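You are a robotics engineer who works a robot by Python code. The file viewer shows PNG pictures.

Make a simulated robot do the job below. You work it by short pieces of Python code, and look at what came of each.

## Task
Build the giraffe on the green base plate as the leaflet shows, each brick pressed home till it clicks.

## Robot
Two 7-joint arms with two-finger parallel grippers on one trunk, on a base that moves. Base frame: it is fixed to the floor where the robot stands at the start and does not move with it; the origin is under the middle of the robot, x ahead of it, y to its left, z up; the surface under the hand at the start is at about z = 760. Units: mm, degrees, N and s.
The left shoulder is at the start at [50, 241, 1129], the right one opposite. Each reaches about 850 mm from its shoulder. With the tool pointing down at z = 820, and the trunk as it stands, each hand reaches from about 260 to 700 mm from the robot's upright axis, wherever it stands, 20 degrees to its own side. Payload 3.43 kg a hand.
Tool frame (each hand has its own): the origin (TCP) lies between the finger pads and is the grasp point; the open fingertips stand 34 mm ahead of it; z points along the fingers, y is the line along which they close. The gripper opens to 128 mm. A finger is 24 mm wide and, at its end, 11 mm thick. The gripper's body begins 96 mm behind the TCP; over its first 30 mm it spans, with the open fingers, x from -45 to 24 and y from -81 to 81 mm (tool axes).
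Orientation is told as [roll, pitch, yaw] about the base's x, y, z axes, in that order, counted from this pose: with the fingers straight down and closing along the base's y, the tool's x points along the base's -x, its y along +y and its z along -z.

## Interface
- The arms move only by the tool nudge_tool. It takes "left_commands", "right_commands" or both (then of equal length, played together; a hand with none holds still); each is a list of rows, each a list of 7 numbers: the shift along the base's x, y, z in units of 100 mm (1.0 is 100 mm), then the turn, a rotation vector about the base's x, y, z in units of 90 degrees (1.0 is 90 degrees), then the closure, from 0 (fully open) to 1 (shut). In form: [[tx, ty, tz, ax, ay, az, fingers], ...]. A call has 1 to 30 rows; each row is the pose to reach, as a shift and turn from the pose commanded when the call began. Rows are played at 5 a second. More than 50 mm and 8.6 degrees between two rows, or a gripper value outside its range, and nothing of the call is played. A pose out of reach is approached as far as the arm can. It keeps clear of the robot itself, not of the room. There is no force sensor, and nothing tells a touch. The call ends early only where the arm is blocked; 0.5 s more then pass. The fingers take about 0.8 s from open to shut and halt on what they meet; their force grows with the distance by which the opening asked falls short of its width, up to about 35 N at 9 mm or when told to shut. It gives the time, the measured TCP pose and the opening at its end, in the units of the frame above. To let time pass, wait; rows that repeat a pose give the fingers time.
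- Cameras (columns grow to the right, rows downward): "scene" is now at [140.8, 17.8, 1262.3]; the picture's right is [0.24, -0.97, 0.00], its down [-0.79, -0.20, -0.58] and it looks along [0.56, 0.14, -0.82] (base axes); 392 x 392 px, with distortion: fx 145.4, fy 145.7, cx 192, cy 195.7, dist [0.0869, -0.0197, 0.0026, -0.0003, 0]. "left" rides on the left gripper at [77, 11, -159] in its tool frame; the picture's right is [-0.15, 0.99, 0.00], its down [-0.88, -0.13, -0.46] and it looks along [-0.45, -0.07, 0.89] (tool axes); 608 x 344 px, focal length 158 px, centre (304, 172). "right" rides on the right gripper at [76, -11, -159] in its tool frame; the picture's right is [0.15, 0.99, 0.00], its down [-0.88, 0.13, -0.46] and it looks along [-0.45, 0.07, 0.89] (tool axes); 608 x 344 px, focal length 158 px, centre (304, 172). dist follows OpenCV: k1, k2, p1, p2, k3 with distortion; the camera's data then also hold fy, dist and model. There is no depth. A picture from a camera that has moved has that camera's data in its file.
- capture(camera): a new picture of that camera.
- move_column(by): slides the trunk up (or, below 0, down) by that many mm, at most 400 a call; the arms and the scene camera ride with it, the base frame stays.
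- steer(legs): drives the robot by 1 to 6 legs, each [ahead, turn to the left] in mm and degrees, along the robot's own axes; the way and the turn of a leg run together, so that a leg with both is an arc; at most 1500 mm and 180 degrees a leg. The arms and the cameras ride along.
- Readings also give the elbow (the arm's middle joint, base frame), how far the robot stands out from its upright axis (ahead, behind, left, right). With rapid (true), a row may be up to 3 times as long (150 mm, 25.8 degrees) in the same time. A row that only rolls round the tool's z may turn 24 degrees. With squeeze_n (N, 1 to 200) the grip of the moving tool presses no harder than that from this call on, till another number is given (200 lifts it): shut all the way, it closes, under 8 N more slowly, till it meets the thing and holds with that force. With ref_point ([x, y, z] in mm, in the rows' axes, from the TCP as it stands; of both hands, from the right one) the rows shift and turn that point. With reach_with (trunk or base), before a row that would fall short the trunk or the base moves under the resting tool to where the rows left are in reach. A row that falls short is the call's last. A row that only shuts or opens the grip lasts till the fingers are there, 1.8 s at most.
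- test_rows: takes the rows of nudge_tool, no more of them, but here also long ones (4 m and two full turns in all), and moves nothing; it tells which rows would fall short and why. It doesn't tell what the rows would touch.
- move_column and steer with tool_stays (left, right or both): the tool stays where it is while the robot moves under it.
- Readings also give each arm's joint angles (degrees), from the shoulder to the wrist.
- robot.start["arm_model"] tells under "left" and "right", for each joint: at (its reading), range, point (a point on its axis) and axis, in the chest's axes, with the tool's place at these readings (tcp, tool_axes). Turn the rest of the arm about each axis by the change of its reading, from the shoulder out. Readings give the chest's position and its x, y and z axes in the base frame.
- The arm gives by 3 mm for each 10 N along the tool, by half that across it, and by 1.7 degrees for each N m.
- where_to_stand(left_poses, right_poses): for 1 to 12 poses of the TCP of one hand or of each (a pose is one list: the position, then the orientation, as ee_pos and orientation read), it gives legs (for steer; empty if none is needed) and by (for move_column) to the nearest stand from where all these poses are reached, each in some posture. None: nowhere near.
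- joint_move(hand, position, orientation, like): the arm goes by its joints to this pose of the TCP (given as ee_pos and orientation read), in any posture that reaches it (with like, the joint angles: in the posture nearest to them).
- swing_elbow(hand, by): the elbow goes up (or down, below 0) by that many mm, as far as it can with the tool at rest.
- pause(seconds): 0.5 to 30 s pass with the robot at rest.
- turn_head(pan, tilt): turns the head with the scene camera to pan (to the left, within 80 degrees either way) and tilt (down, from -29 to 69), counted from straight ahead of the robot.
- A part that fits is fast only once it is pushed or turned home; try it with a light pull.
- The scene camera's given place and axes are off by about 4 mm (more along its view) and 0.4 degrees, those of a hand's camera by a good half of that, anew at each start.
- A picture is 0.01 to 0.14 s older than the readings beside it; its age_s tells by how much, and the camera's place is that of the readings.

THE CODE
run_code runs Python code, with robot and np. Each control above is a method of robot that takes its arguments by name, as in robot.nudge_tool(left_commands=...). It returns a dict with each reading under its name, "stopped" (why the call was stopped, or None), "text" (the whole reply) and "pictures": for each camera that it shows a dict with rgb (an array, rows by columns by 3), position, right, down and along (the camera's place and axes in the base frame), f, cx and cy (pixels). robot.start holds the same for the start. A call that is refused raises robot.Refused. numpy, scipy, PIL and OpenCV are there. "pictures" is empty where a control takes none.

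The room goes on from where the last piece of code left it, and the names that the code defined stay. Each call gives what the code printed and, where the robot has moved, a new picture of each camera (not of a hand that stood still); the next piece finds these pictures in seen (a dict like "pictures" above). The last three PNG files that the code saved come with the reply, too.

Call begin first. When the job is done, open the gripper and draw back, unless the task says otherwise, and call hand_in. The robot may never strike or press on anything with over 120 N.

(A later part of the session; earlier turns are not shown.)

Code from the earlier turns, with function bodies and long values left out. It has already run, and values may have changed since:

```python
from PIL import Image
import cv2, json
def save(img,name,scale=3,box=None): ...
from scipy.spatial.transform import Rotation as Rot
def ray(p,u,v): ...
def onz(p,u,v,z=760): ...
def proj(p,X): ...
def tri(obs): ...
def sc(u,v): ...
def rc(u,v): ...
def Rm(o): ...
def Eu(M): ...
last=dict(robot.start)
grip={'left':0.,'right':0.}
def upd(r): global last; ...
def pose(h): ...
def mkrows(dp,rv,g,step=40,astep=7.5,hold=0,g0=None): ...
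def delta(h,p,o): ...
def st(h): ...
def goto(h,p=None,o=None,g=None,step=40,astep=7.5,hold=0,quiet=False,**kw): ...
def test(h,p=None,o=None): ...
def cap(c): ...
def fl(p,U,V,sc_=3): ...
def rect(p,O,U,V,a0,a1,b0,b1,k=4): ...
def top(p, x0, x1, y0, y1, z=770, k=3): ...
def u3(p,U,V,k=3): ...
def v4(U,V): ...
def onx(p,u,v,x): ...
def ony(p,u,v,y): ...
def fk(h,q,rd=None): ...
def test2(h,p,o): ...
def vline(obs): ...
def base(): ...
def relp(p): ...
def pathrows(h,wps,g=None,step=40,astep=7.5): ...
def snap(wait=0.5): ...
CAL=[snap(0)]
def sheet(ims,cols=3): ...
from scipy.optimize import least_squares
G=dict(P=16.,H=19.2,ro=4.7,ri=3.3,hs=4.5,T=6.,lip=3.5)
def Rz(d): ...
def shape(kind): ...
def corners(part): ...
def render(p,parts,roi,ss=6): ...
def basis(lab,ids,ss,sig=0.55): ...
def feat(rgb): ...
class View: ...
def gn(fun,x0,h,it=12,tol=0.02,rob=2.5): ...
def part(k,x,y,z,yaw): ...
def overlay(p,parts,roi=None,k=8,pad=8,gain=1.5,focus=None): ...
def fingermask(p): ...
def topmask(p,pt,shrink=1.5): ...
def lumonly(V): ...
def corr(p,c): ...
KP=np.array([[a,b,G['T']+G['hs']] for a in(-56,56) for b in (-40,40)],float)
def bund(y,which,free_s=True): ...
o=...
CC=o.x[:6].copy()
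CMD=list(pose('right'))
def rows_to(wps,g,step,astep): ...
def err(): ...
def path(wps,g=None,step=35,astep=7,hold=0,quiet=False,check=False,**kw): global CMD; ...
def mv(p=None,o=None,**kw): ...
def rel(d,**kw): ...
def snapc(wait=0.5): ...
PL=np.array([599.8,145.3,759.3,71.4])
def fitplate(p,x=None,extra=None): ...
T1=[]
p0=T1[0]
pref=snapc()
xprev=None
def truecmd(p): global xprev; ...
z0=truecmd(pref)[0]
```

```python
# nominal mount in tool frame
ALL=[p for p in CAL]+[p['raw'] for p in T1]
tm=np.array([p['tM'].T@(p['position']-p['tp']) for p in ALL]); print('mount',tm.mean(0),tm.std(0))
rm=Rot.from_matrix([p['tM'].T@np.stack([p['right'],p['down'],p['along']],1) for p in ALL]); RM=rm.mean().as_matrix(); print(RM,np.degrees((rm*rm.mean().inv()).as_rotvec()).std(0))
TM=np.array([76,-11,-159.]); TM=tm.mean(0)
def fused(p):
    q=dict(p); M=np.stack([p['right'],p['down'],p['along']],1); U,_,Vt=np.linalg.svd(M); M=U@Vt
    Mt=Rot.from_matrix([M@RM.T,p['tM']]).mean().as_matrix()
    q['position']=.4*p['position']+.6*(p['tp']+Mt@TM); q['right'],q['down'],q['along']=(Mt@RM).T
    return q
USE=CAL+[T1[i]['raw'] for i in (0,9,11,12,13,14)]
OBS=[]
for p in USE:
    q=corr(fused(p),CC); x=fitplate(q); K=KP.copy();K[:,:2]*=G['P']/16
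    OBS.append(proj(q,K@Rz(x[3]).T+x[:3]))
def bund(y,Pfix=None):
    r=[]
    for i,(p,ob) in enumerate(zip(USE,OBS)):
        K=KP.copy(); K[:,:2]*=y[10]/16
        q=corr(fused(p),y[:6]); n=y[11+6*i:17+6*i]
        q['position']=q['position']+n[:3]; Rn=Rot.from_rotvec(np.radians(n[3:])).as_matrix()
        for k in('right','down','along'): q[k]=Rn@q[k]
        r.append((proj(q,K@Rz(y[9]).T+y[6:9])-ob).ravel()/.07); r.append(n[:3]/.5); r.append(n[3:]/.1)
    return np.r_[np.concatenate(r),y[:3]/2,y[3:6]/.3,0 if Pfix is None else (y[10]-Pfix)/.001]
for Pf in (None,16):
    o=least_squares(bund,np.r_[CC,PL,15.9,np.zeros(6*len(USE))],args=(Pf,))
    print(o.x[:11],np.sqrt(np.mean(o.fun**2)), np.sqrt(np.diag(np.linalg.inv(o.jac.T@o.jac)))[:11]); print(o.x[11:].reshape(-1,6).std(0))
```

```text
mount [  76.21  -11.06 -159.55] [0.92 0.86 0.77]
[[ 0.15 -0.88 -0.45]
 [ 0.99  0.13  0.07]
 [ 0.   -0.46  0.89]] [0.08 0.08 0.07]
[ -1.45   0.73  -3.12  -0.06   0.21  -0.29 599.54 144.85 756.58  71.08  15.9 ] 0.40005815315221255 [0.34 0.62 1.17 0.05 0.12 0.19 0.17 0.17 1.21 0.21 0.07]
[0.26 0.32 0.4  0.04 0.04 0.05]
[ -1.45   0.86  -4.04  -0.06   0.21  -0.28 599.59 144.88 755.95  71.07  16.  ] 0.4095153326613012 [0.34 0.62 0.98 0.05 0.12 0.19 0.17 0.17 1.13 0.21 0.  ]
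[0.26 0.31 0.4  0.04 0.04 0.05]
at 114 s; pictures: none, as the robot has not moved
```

```python
CC=o.x[:6].copy(); PL=o.x[6:10].copy(); G['P']=16.
def camT(p): # camera pose in the tool frame -> tool pose from corrected camera
    M=np.stack([p['right'],p['down'],p['along']],1); Mt=M@(RM@Rot.from_rotvec(np.radians(CC[3:])).as_matrix()).T
    return p['position']-Mt@(TM+RM@CC[:3]),Mt
def snapc(wait=0.5):
    p=snap(wait); q=corr(fused(p),CC); q['raw']=p; q['cp'],q['cM']=CMD[0].copy(),CMD[1].copy(); return q
def loc(p,extra=None):
    x=fitplate(p,extra=extra); q=dict(p); q['position']=p['position']+PL[:3]-x[:3]; return q
CV=[loc(corr(fused(p),CC)) for p in CAL]
p=CV[0]; tp,tM=camT(p)
im=cv2.resize(p['rgb'][120:200,220:400],None,fx=10,fy=10,interpolation=cv2.INTER_CUBIC); im=np.clip(im*1.6,0,255).astype(np.uint8)
for sy in(-1,1):
    for X in [(0,64,34),(6,64,34),(-6,64,34),(12,64,34),(-12,64,34),(6,75,34),(12,64,0),(-12,64,0),(12,75,0)]:
        u=(proj(p,tp+tM@(np.array(X)*[1,sy,1]))[0]-[220,120]+.5)*10-.5; cv2.circle(im,tuple(int(round(a)) for a in u),3,(255,0,0) if X[2] else (0,255,0),-1)
Image.fromarray(im).save('a.png')
Image.fromarray(sheet([top(CV[i],330,780,-130,330,779,1.4) for i in (0,2,5,6,8,11)],3)).save('b.png')
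```

```text
at 114 s; pictures: a.png, b.png
```

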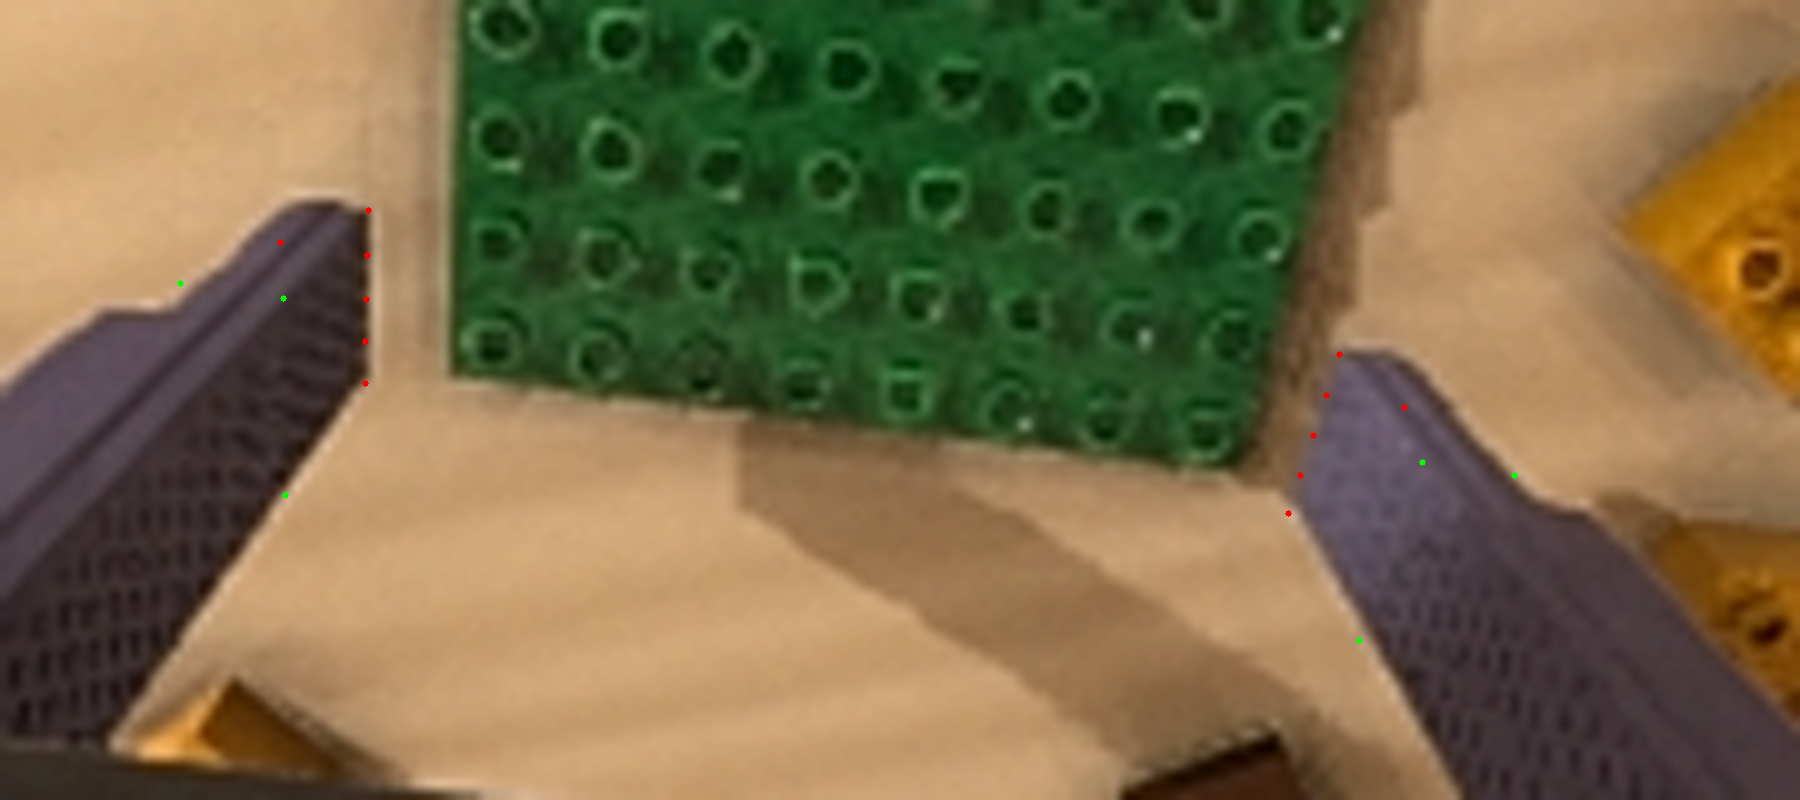

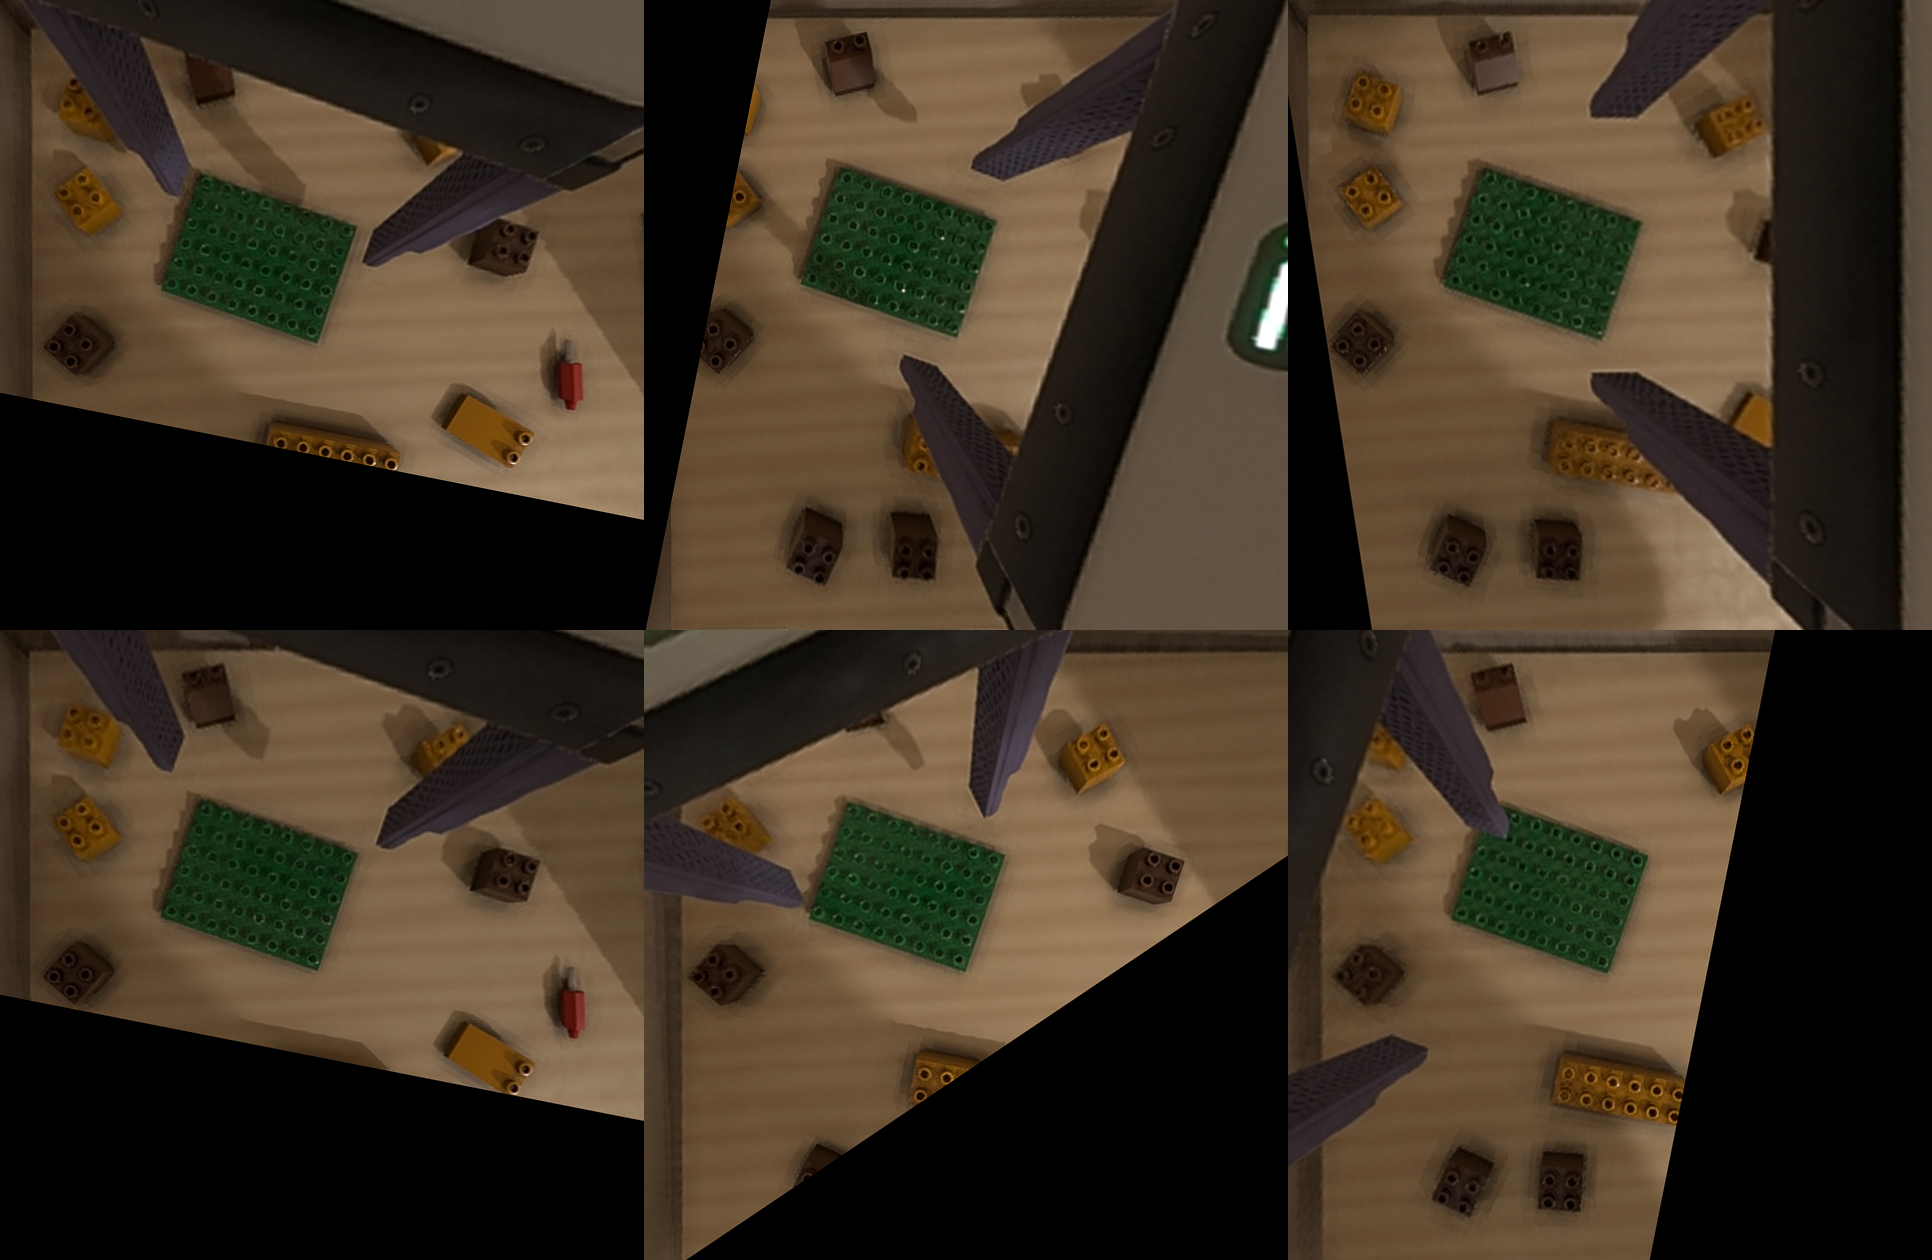

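```python
def visible(p,pt,fr=0.85):
    uv=proj(p,corners(pt))
    if uv[:,0].min()<3 or uv[:,0].max()>604 or uv[:,1].min()<2 or uv[:,1].max()>230: return False
    fm=fingermask(p); return (~fm[np.round(uv[:,1]).astype(int),np.round(uv[:,0]).astype(int)]).mean()>=fr
def fitb(k,x,views,zfree=False,pad=3,passes=(1.,.4)):
    x=np.array(x,float)
    for h in passes:
        Vs=[View(p,[part(k,*x)],mask=fingermask(p),pad=pad+int(h*2)) for p in views]
        if zfree: x,e=gn(lambda y:np.concatenate([V.res([part(k,*y)]) for V in Vs]),x,[h,h,h,2*h])
        else:
            y,e=gn(lambda y:np.concatenate([V.res([part(k,y[0],y[1],x[2],y[2])]) for V in Vs]),x[[0,1,3]],[h,h,2*h]); x[[0,1,3]]=y
    return x,e
BR=dict(b1=('22',[387,138,756,-2]),b4=('22',[386,208,756,-20]),b3=('22',[536,276,756,45]),b2=('22',[607,-36,756,-15]),o1=('22',[692,7,756,27]),o3=('22',[640,272,756,35]),o2=('22',[707,269,756,-20]),bs=('s2',[736,184,756,190]),head=('s3',[473,-20,756,58]),long=('62',[450,95,756,80]))
ims=[]
for n,(k,x) in BR.items():
    vs=[p for p in CV if visible(p,part(k,*x))]
    if not vs: print(n,'none'); continue
    x,e=fitb(k,x,vs,zfree=len(vs)>2); BR[n]=(k,x); print(n,len(vs),x,round(e,3))
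    for p in (vs[0],vs[-1]): ims.append(cv2.resize(overlay(p,[part(k,*x)],pad=5),(380,380)))
Image.fromarray(sheet(ims,5)).save('a.png')
```

```text
b1 8 [378.82 135.86 755.65  -3.9 ] 0.125
b4 7 [378.43 209.02 755.62 -24.56] 0.124
b3 8 [533.59 279.99 755.9   48.75] 0.138
b2 3 [606.41 -38.73 755.88 -18.22] 0.126
o1 5 [695.82   4.82 754.08  28.56] 0.241
o3 8 [642.15 274.28 754.17  35.99] 0.146
o2 5 [712.68 272.97 753.24 -19.23] 0.188
bs 8 [742.15 182.27 754.95 193.46] 0.133
head 3 [468.13 -28.79 753.71  57.69] 0.167
long 5 [448.09  92.05 755.66  78.93] 0.315
at 114 s; pictures: a.png
```

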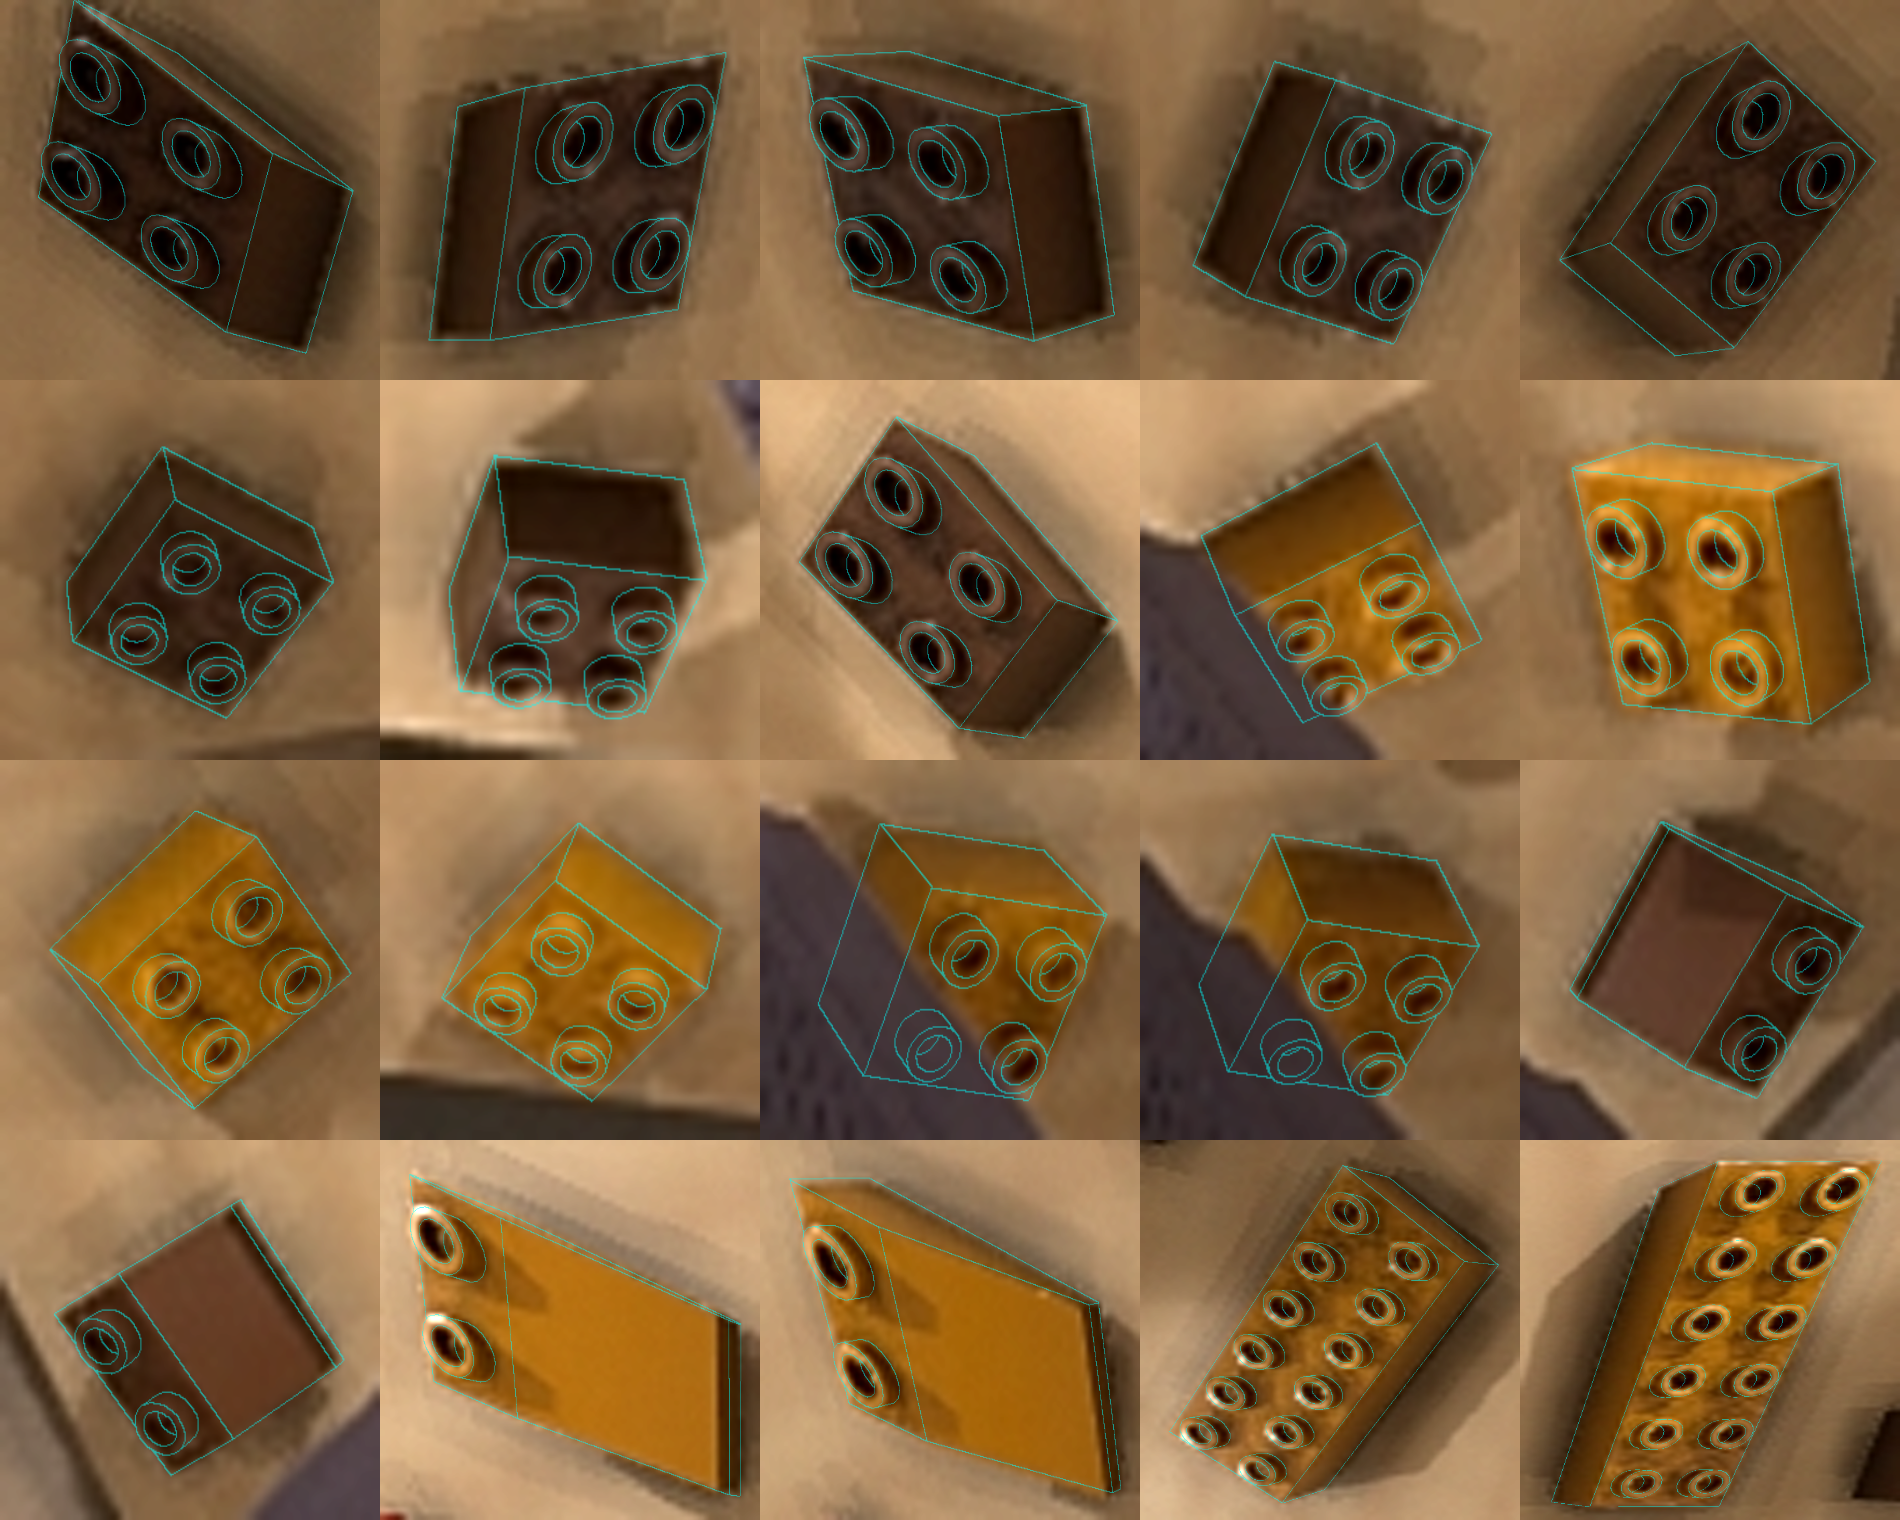

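```python
names=['b1','b4','b3','b2','long','bs','head']
VS={n:[View(p,[part(BR[n][0],*BR[n][1])],mask=fingermask(p),pad=3) for p in CV if visible(p,part(BR[n][0],*BR[n][1]))][:4] for n in names}
def fg(y):
    G.update(H=y[0],hs=y[1],ro=y[2],ri=y[3],lip=y[4]); r=[]
    for i,n in enumerate(names):
        k,x=BR[n]
        r+=[V.res([part(k,x[0]+y[6+2*i],x[1]+y[7+2*i],y[5],x[3])]) for V in VS[n]]
    return np.concatenate(r)
y,e=gn(fg,np.r_[19.2,4.5,4.6,3.0,5,755.6,np.zeros(14)],np.r_[.4,.4,.2,.2,.5,.4,np.ones(14)*.3],it=6); print(y,e)
fg(y)
Vp=[View(p,[part('plate',*PL)],mask=fingermask(p),pad=3) for p in (CV[4],CV[7],CV[10],CV[3])]
def fp(t):
    G['T']=t[0]; return np.concatenate([V.res([part('plate',PL[0],PL[1],PL[2]+6-t[0],PL[3])]) for V in Vp])
print(gn(fp,[6.],[.5])); G['T']=6.
```

```text
[ 19.88   4.81   4.72   2.71   8.28 754.63  -0.33   0.04  -0.29   0.05  -0.04   0.35   0.12  -0.35  -0.14  -0.12  -0.45  -0.03   0.45   2.  ] 0.19602546906464988
(array([6.16]), np.float64(0.17508415994172774))
at 114 s; pictures: none, as the robot has not moved
```

```python
G.update(H=19.2,hs=4.6,ro=4.7,ri=2.8,lip=7.3,T=6.4); ZT=755.5; PL[2]=ZT
def gw(w): return float(np.clip(1-w/128,0,1))
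def wrap(a,m=360): return (a+m/2)%m-m/2
def yawof(M): return Eu(M)[2]
def seeb(n,p=None,zfree=False):
    p=p or snapc(); k,x=BR[n]; x=np.array(x,float); x[2]=ZT
    x,e=fitb(k,x,[p],zfree=zfree,passes=(1.2,.4)); tp,tM=camT(p)
    return p,x,tp,tM,e
def resync():
    global CMD
    CMD=[pose('right')[0],CMD[1]]
def approach(n,tyaw,tip=8,off=0,opening=58,z=None):
    k,x=BR[n]; M=Rm([0,0,tyaw]); c=np.array([x[0],x[1],ZT+34+tip])+M[:,0]*off
    return c,M
mv([500,140,880],[0,0,-10],g=gw(58))
c,M=approach('b1',-93.9)
mv(c+[0,0,35],M,check=True)
p,x,tp,tM,e=seeb('b1'); print(x,e,'tool',tp,Eu(tM),'brick in tool',tM.T@(x[:3]-tp))
Image.fromarray(overlay(p,[part('22',*x)],pad=40,k=8)).save('a.png')
```

```text
cmd [500. 140. 880.] [  0.   0. -10.] read-cmd [ 2.1  2.3 -1.5] [-0.36  0.27  0.1 ] w 57.4 t 117.1
cmd [378.82 135.86 832.5 ] [  0.    0.  -93.9] read-cmd [ 1.38  5.14 -2.5 ] [ 0.01  0.1  -0.  ] w 57.4 t 120.0
[379.53 136.61 755.5   -2.6 ] 0.136158138029973 tool [379.82 140.4  829.6 ] [ -0.14   0.01 -93.69] brick in tool [-3.82  0.13 74.1 ]
at 120 s; pictures: scene, right, a.png
```

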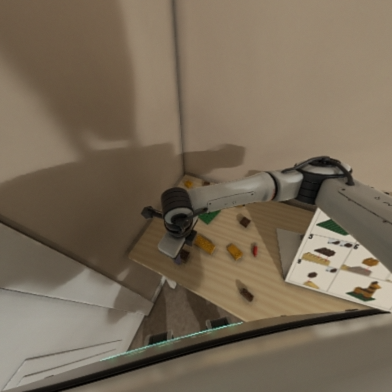

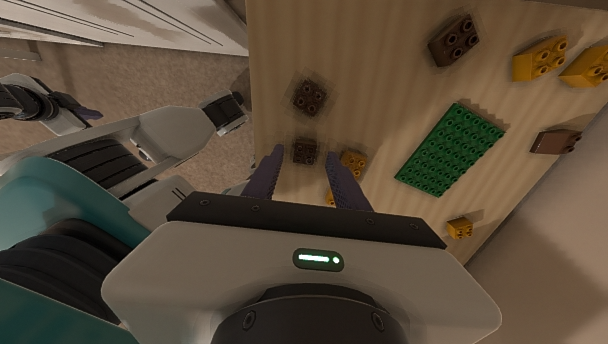

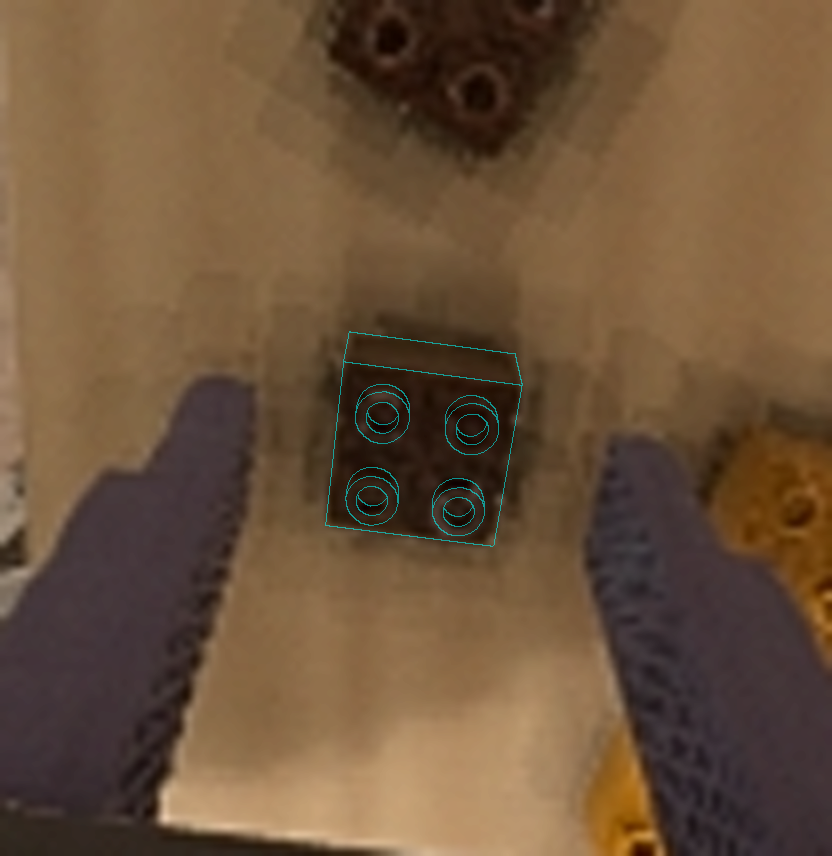

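```python
def center(n,tip=8,off=0,tol=.7,maxit=4,yawsym=90):
    for i in range(maxit+1):
        p,x,tp,tM,e=seeb(n); BR[n]=(BR[n][0],x)
        want=np.array([x[0],x[1],ZT+34+tip])+tM[:,0]*off
        d=want-tp; dy=wrap(x[3]-yawof(tM),yawsym)
        print(n,'brick',x,'e',round(e,3),'d',d,'dyaw',round(dy,2))
        if (np.abs(d[:2]).max()<tol and abs(d[2])<1 and abs(dy)<2.5) or i==maxit: break
        Mn=Rz(dy if (i==0 or abs(dy)>2.5) else 0)@CMD[1]
        if d[2]<-10: path([(CMD[0]+[d[0],d[1],-5],Mn),(CMD[0]+d,Mn)],step=12,quiet=True)
        else: mv(CMD[0]+d,Mn,quiet=True)
    return p,x,tp,tM
def setgrip(g,n=1,**kw):
    r=path([(None,None)],g=g,hold=n-1,**kw); return r
p,x,tp,tM=center('b1')
pre=(p,x,tp,tM)
setgrip(1,2)
p2=snapc()
Image.fromarray(sheet([overlay(p,[part('22',*x)],pad=20,k=10),overlay(p2,[part('22',*x)],pad=20,k=10)],2)).save('a.png')
```

```text
b1 brick [379.59 136.64 755.5   -2.82] e 0.132 d [ -0.33  -3.72 -32.1 ] dyaw 0.86
b1 brick [378.91 136.66 755.5   -3.18] e 0.188 d [-0.35  1.06 -0.92] dyaw -0.28
b1 brick [378.84 136.07 755.5   -1.37] e 0.193 d [-0.22 -0.91 -0.67] dyaw 1.53
b1 brick [379.3  136.27 755.5   -3.16] e 0.185 d [ 0.95  0.73 -0.33] dyaw -0.23
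b1 brick [379.9  136.32 755.5   -2.96] e 0.193 d [0.14 0.28 1.84] dyaw -0.06
cmd [378.87 133.02 798.48] [  0.     0.   -93.04] read-cmd [ 0.53  2.68 -2.88] [0.11 0.19 0.14] w 31.0 t 126.7
at 127 s; pictures: scene, right, a.png
```

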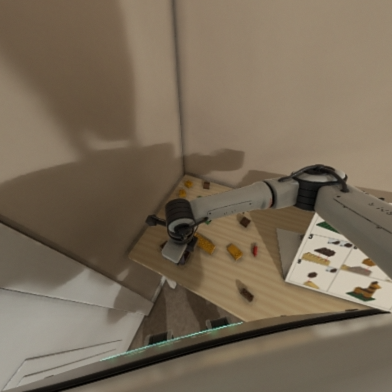

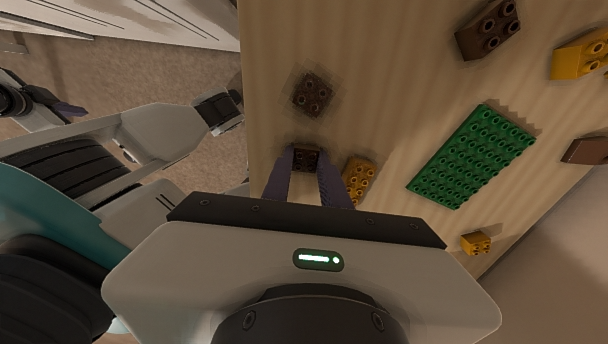

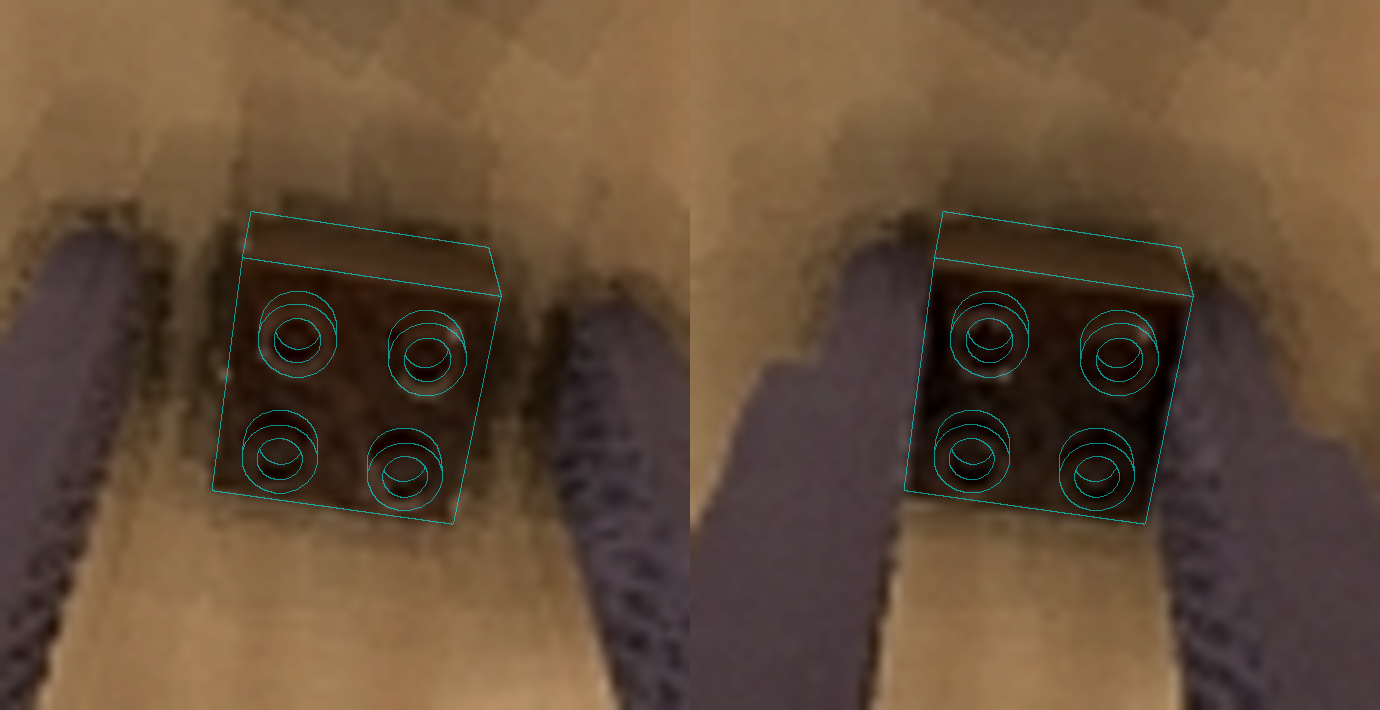

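```python
print('tool z by plate',camT(loc(p2))[0],camT(p2)[0])
Rc=RM@Rot.from_rotvec(np.radians(CC[3:])).as_matrix(); Tc=TM+RM@CC[:3]
def toolcam(p):
    q=dict(p); q['position']=Tc; q['right'],q['down'],q['along']=Rc.T; return q
def hpart(k,h): # h: x,y,z,pitch,roll,yaw in tool frame ; part x along tool x (yaw 0)
    return dict(k=k,t=np.array(h[:3],float),R=Rot.from_euler('yxz',h[3:6],degrees=True).as_matrix()@np.diag([1.,-1,-1]))
def avg(n=4,wait=.5):
    p=snapc(wait); ims=[p['rgb'].astype(np.float32)]
    for i in range(n-1): ims.append(cap('right')['rgb'].astype(np.float32))
    p['rgb']=np.mean(ims,0).astype(np.float32); return p
def fingergeo(w,grow=1):
    q=toolcam(dict(f=158.2,cx=304.,cy=172.)); m=np.zeros((344,608),np.uint8)
    for sy in(-1,1):
        for secs in ([(34,12,11),(2,12,12)],[(4,12,20),(-96,14,30)]):
            X=np.array([[sx*a,sy*(w/2+t*j),z] for z,a,t in secs for sx in(-1,1) for j in (0,1)])
            cv2.fillConvexPoly(m,cv2.convexHull(np.round(proj(q,X)*16).astype(np.int32)),1,cv2.LINE_8,4)
    if grow: m=cv2.dilate(m,np.ones((2*grow+1,2*grow+1),np.uint8))
    return m>0
def fithand(k,h,ps,free=(0,1,2)):
    h=np.array(h,float); free=list(free); st_=np.array([.3,.3,.6,1,1,.7])
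    def f(y):
        g=h.copy(); g[free]=y; return np.concatenate([V.res([hpart(k,g)]) for V in Vs])
    for sc_ in (2.5,1):
        Vs=[View(toolcam(p),[hpart(k,h)],mask=fingergeo(31.8),pad=3) for p in ps]
        y,e=gn(f,h[free],st_[free]*sc_); h[free]=y
    return h,e
rel([0,0,60],step=20)
ph=[avg()]
mv([500,170,860],[0,0,-108.93])
ph.append(avg())
for ps in ([ph[0]],[ph[1]],ph):
  for fr in ((0,1),(0,1,2),(0,1,2,5),(0,1,3,5)):
    h,e=fithand('22',[0,0,40.5,0,0,0],ps,fr); print(fr,h,round(e,3))
h,e=fithand('22',[0,0,40.5,0,0,0],ph,(0,1))
Image.fromarray(sheet([overlay(toolcam(p),[hpart('22',h)],pad=12,k=14) for p in ph]+[overlay(toolcam(p),[],focus=[hpart('22',h)],pad=12,k=14,gain=2.5) for p in ph],2)).save('a.png')
```

```text
tool z by plate [378.99 135.25 794.57] [379.52 136.04 795.75]
cmd [378.87 133.02 858.48] [  0.     0.   -93.04] read-cmd [ 1.63  3.88 -0.38] [0.11 0.19 0.14] w 30.9 t 128.2
cmd [500. 170. 860.] [   0.      0.   -108.93] read-cmd [-1.8  2.7 -2. ] [0.03 0.09 0.23] w 30.9 t 130.0
(0, 1) [-0.52  0.47 40.5   0.    0.    0.  ] 0.122
(0, 1, 2) [-2.77  0.73 45.67  0.    0.    0.  ] 0.115
(0, 1, 2, 5) [-2.59  0.79 45.21  0.    0.   -1.53] 0.113
(0, 1, 3, 5) [ 0.18  0.42 40.5   2.95  0.   -1.44] 0.111
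(0, 1) [-0.67  0.47 40.5   0.    0.    0.  ] 0.16
(0, 1, 2) [-2.55  0.85 45.44  0.    0.    0.  ] 0.158
(0, 1, 2, 5) [-2.49  0.91 45.1   0.    0.   -2.  ] 0.153
(0, 1, 3, 5) [-0.32  0.5  40.5   1.32  0.   -2.07] 0.152
(0, 1) [-0.61  0.47 40.5   0.    0.    0.  ] 0.143
(0, 1, 2) [-2.59  0.71 45.46  0.    0.    0.  ] 0.139
(0, 1, 2, 5) [-2.55  0.85 45.22  0.    0.   -1.71] 0.135
(0, 1, 3, 5) [ 0.01  0.41 40.5   2.38  0.   -1.72] 0.134
at 130 s; pictures: scene, right, a.png
```

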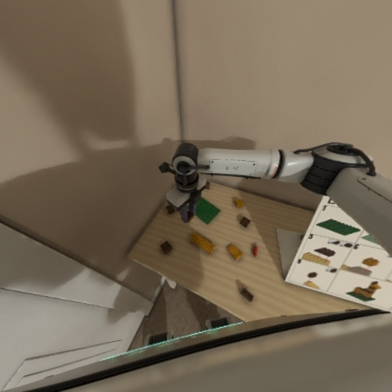

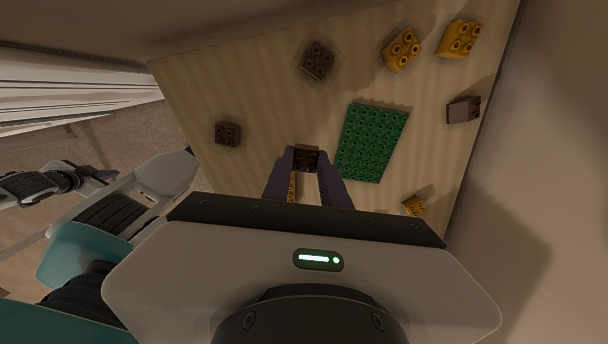

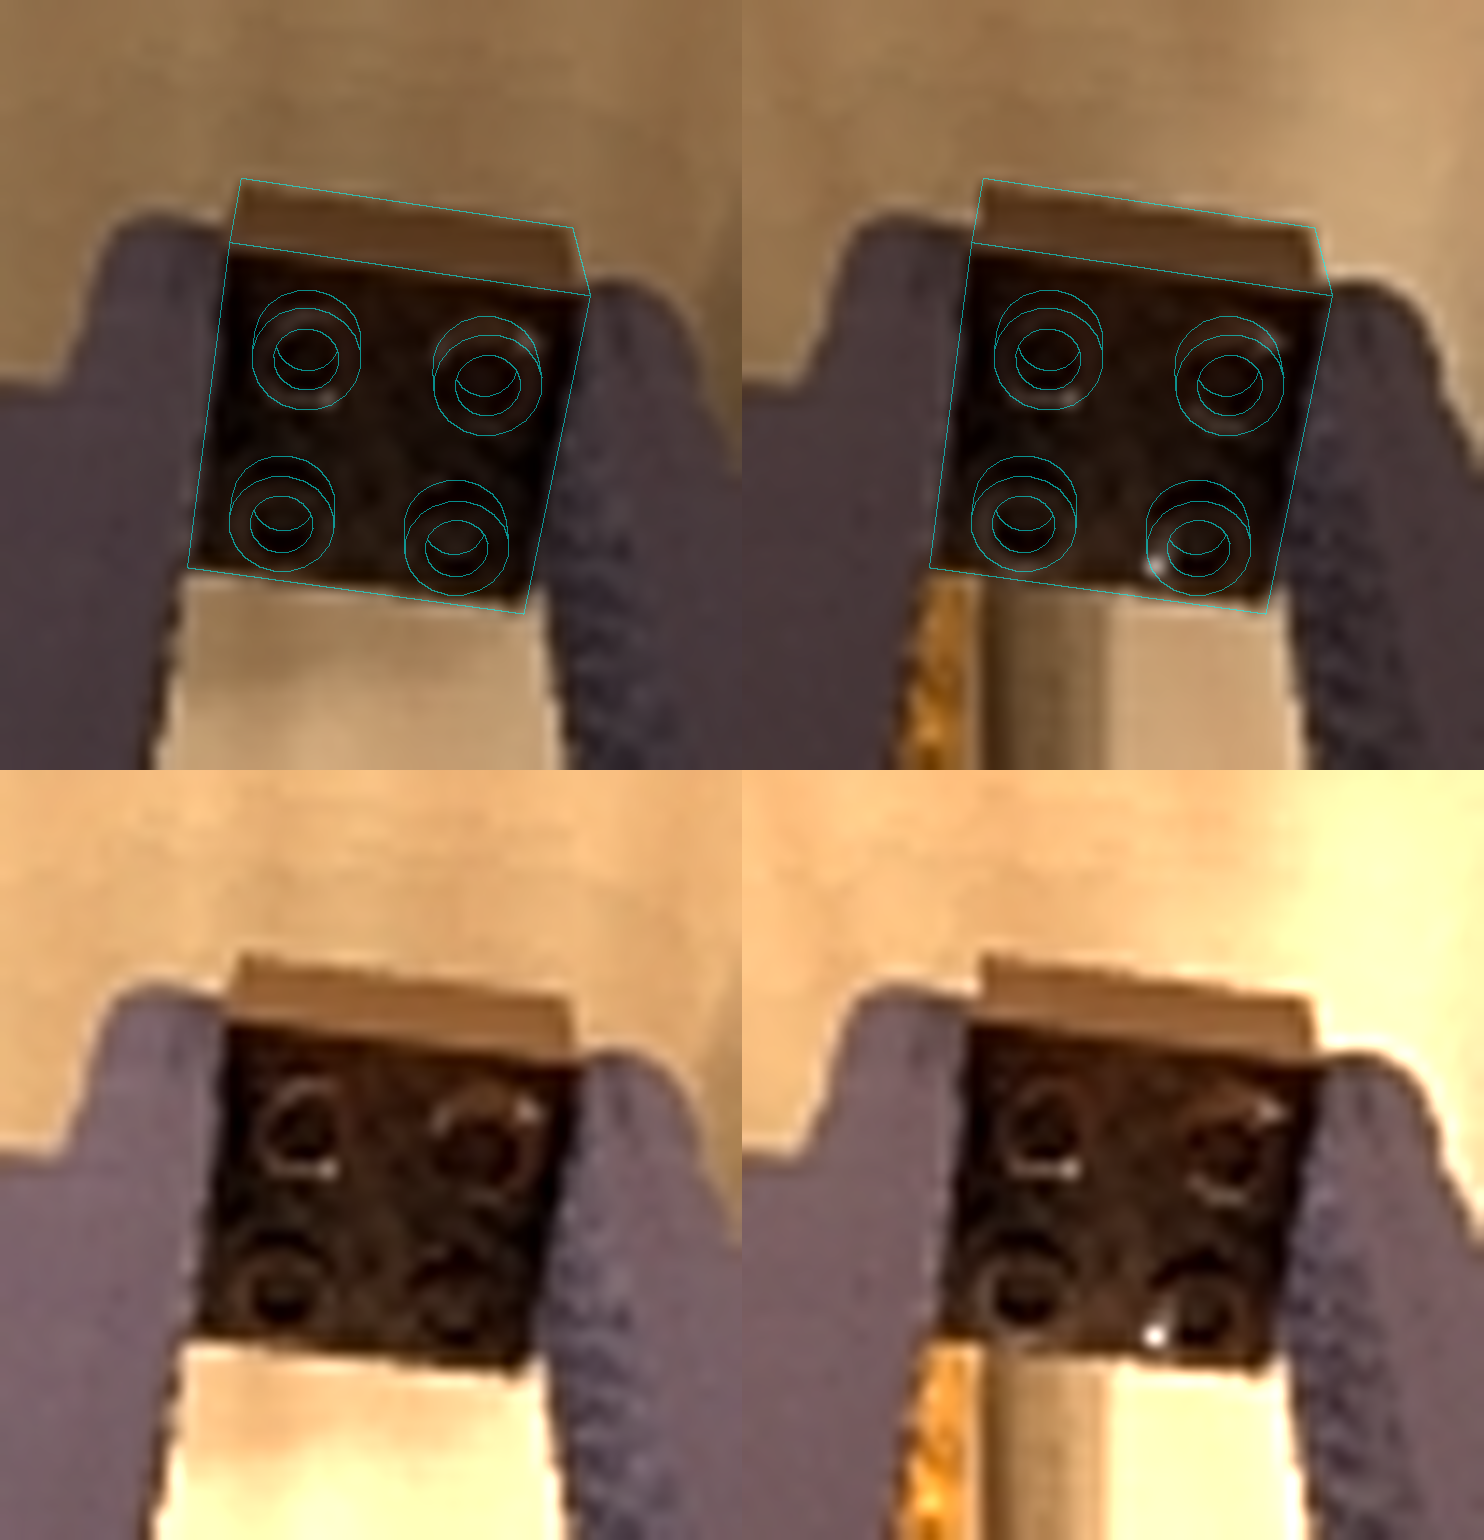

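```python
GAM=1.0
_oldinit=View.__init__
def _init(s,*a,**k):
    _oldinit(s,*a,**k)
    f=(s.rgb.astype(np.float32)/255)**GAM; L=f.mean(2)
    s.Y=np.stack([L,1.5*(f[...,1]-f[...,0]),1.5*(f[...,2]-f[...,0])],2)[s.m]/(L[s.m].mean()+.01)
View.__init__=_init
for GAM in (1.0,1.5,2.2):
  for fr in ((0,1),(0,1,2),(0,1,3,5)):
    h,e=fithand('22',[0,0,40.,0,0,0],ph,fr); print(GAM,fr,h,round(e,3))
  for n in ('b4','b3','o3'):
    k,x=BR[n]; vs=[p for p in CV if visible(p,part(k,*x))]
    print(n,np.array([fitb(k,x,[p],zfree=True,passes=(.5,))[0][2] for p in vs]))
```

```text
1.0 (0, 1) [-0.43  0.47 40.    0.    0.    0.  ] 0.151
1.0 (0, 1, 2) [-2.6   0.7  45.32  0.    0.    0.  ] 0.145
1.0 (0, 1, 3, 5) [ 0.12  0.43 40.    2.06  0.   -1.77] 0.141
b4 [756.21 754.65 757.07 760.94 755.21 754.89 759.41]
b3 [760.63 759.15 755.9  760.35 763.87]
o3 [748.94 750.99 749.19 749.28 749.07 752.76 752.53 750.44]
1.5 (0, 1) [-0.49  0.33 40.    0.    0.    0.  ] 0.205
1.5 (0, 1, 2) [-1.94  0.68 43.63  0.    0.    0.  ] 0.198
1.5 (0, 1, 3, 5) [-0.26  0.43 40.    0.67  0.   -1.75] 0.188
b4 [758.   755.58 758.15 766.24 756.04 755.42 760.97]
b3 [760.83 760.24 755.9  762.36 764.99]
o3 [747.67 749.45 747.75 750.64 750.24 754.88 751.82 750.04]
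2.2 (0, 1) [-0.51  0.2  40.    0.    0.    0.  ] 0.295
2.2 (0, 1, 2) [-1.41  0.48 42.33  0.    0.    0.  ] 0.282
2.2 (0, 1, 3, 5) [-0.54  0.42 40.   -0.15  0.   -1.72] 0.277
b4 [759.57 756.73 760.05 771.88 757.63 756.74 764.41]
b3 [766.3  763.6  755.89 764.91 767.51]
o3 [747.82 748.01 748.22 748.52 749.04 758.95 758.35 752.87]
at 130 s; pictures: none, as the robot has not moved
```

```python
GAM=1.5
BUILT=[]  # (kind, xp, layer, yaw rel)
def bparts(x,B=None):
    M=Rz(x[3]); return [dict(k=k,t=np.array(x[:3])+M@[xp,0,G['T']+G['H']*l],R=M@Rz(yw)) for k,xp,l,yw in (BUILT if B is None else B)]
def hull(p,parts,grow=2):
    m=np.zeros((344,608),np.uint8)
    for q in parts: cv2.fillConvexPoly(m,cv2.convexHull(np.round(proj(p,corners(q))*16).astype(np.int32)),1,cv2.LINE_8,4)
    return cv2.dilate(m,np.ones((2*grow+1,2*grow+1),np.uint8))>0 if grow else m>0
HELD=None
def heldw(p):
    tp,tM=camT(p); q=hpart(*HELD); return dict(k=q['k'],t=tp+tM@q['t'],R=tM@q['R'])
def occl(p):
    m=fingermask(p)|fingergeo(p['w']+.8,2)
    if HELD: m=m|hull(p,[heldw(p)],2)
    return m
def fitasm(p,x=None,zsig=.7):
    x=np.array(PL if x is None else x,float); z0=x[2]; m0=occl(p)
    m=m0|hull(p,bparts(x),3)
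    V=View(p,[part('plate',*x)],mask=m,pad=6)
    x,e=gn(lambda x:V.res([part('plate',*x)]),x,[.6,.6,1.5,.5])
    x0=x.copy()
    m=m0|hull(p,bparts(x),2)
    V=lumonly(View(p,[part('plate',*x)],mask=m|topmask(p,part('plate',*x)),pad=0))
    x,e=gn(lambda x:V.res([part('plate',*x)]),x,[.3,.3,.8,.3])
    # blend depth with the readings, along the line of sight
    los=x[:3]+[0,0,11]-p['position']; x[:3]+=los/los[2]*(z0-x[2])*.4
    return x,x0
def measure(tgt,p=None,show=False,n=2):
    p=p or avg(n); x,x0=fitasm(p); hw=heldw(p); T=bparts(x,[tgt])[0]
    d=hw['t']-T['t']; dl=Rz(x[3]).T@d
    dy=wrap(np.degrees(np.arctan2(hw['R'][1,0],hw['R'][0,0]))-x[3],180)
    tilt=np.degrees(Rz(x[3]).T@hw['R'][:,2])[:2]
    print('err(plate frame)',dl,'yaw %.2f'%dy,'tilt',tilt,'| plate',x,'coarse',x0-x,'| r-c',p['tp']-p['cp'],'w',p['w'])
    if show: Image.fromarray(sheet([overlay(p,[part('plate',*x)]+bparts(x)+[hw],k=7),overlay(p,[],focus=[part('plate',*x)]+bparts(x)+[hw],k=7,gain=2)],2)).save('a.png')
    return d,dy,p,x
def hoverpose(tgt,gap):
    M=Rm([0,0,PL[3]-180]); T=bparts(PL,[tgt])[0]
    return T['t']+[0,0,gap]-M@np.array(HELD[1][:3]),M
HELD=('22',np.array([-.5,.35,40.,0,0,0]))
TG=('22',32,0,0)
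c,M=hoverpose(TG,12); e=err()[0]
path([(c-e+[0,0,40],M),(c-e,M)],step=20)
d,dy,p,x=measure(TG,show=True)
```

```text
cmd [611.3  173.03 816.2 ] [   0.      0.   -108.93] read-cmd [-0.4   4.47 -0.5 ] [ 0.13 -0.25  0.33] w 30.9 t 132.4
err(plate frame) [ 1.45  0.41 13.7 ] yaw 0.31 tilt [-0.15  0.24] | plate [600.9  145.41 755.92  71.09] coarse [ 1.1   2.3   3.04 -0.  ] | r-c [-0.9   4.57 -0.1 ] w 30.9
at 133 s; pictures: scene, right, a.png
```

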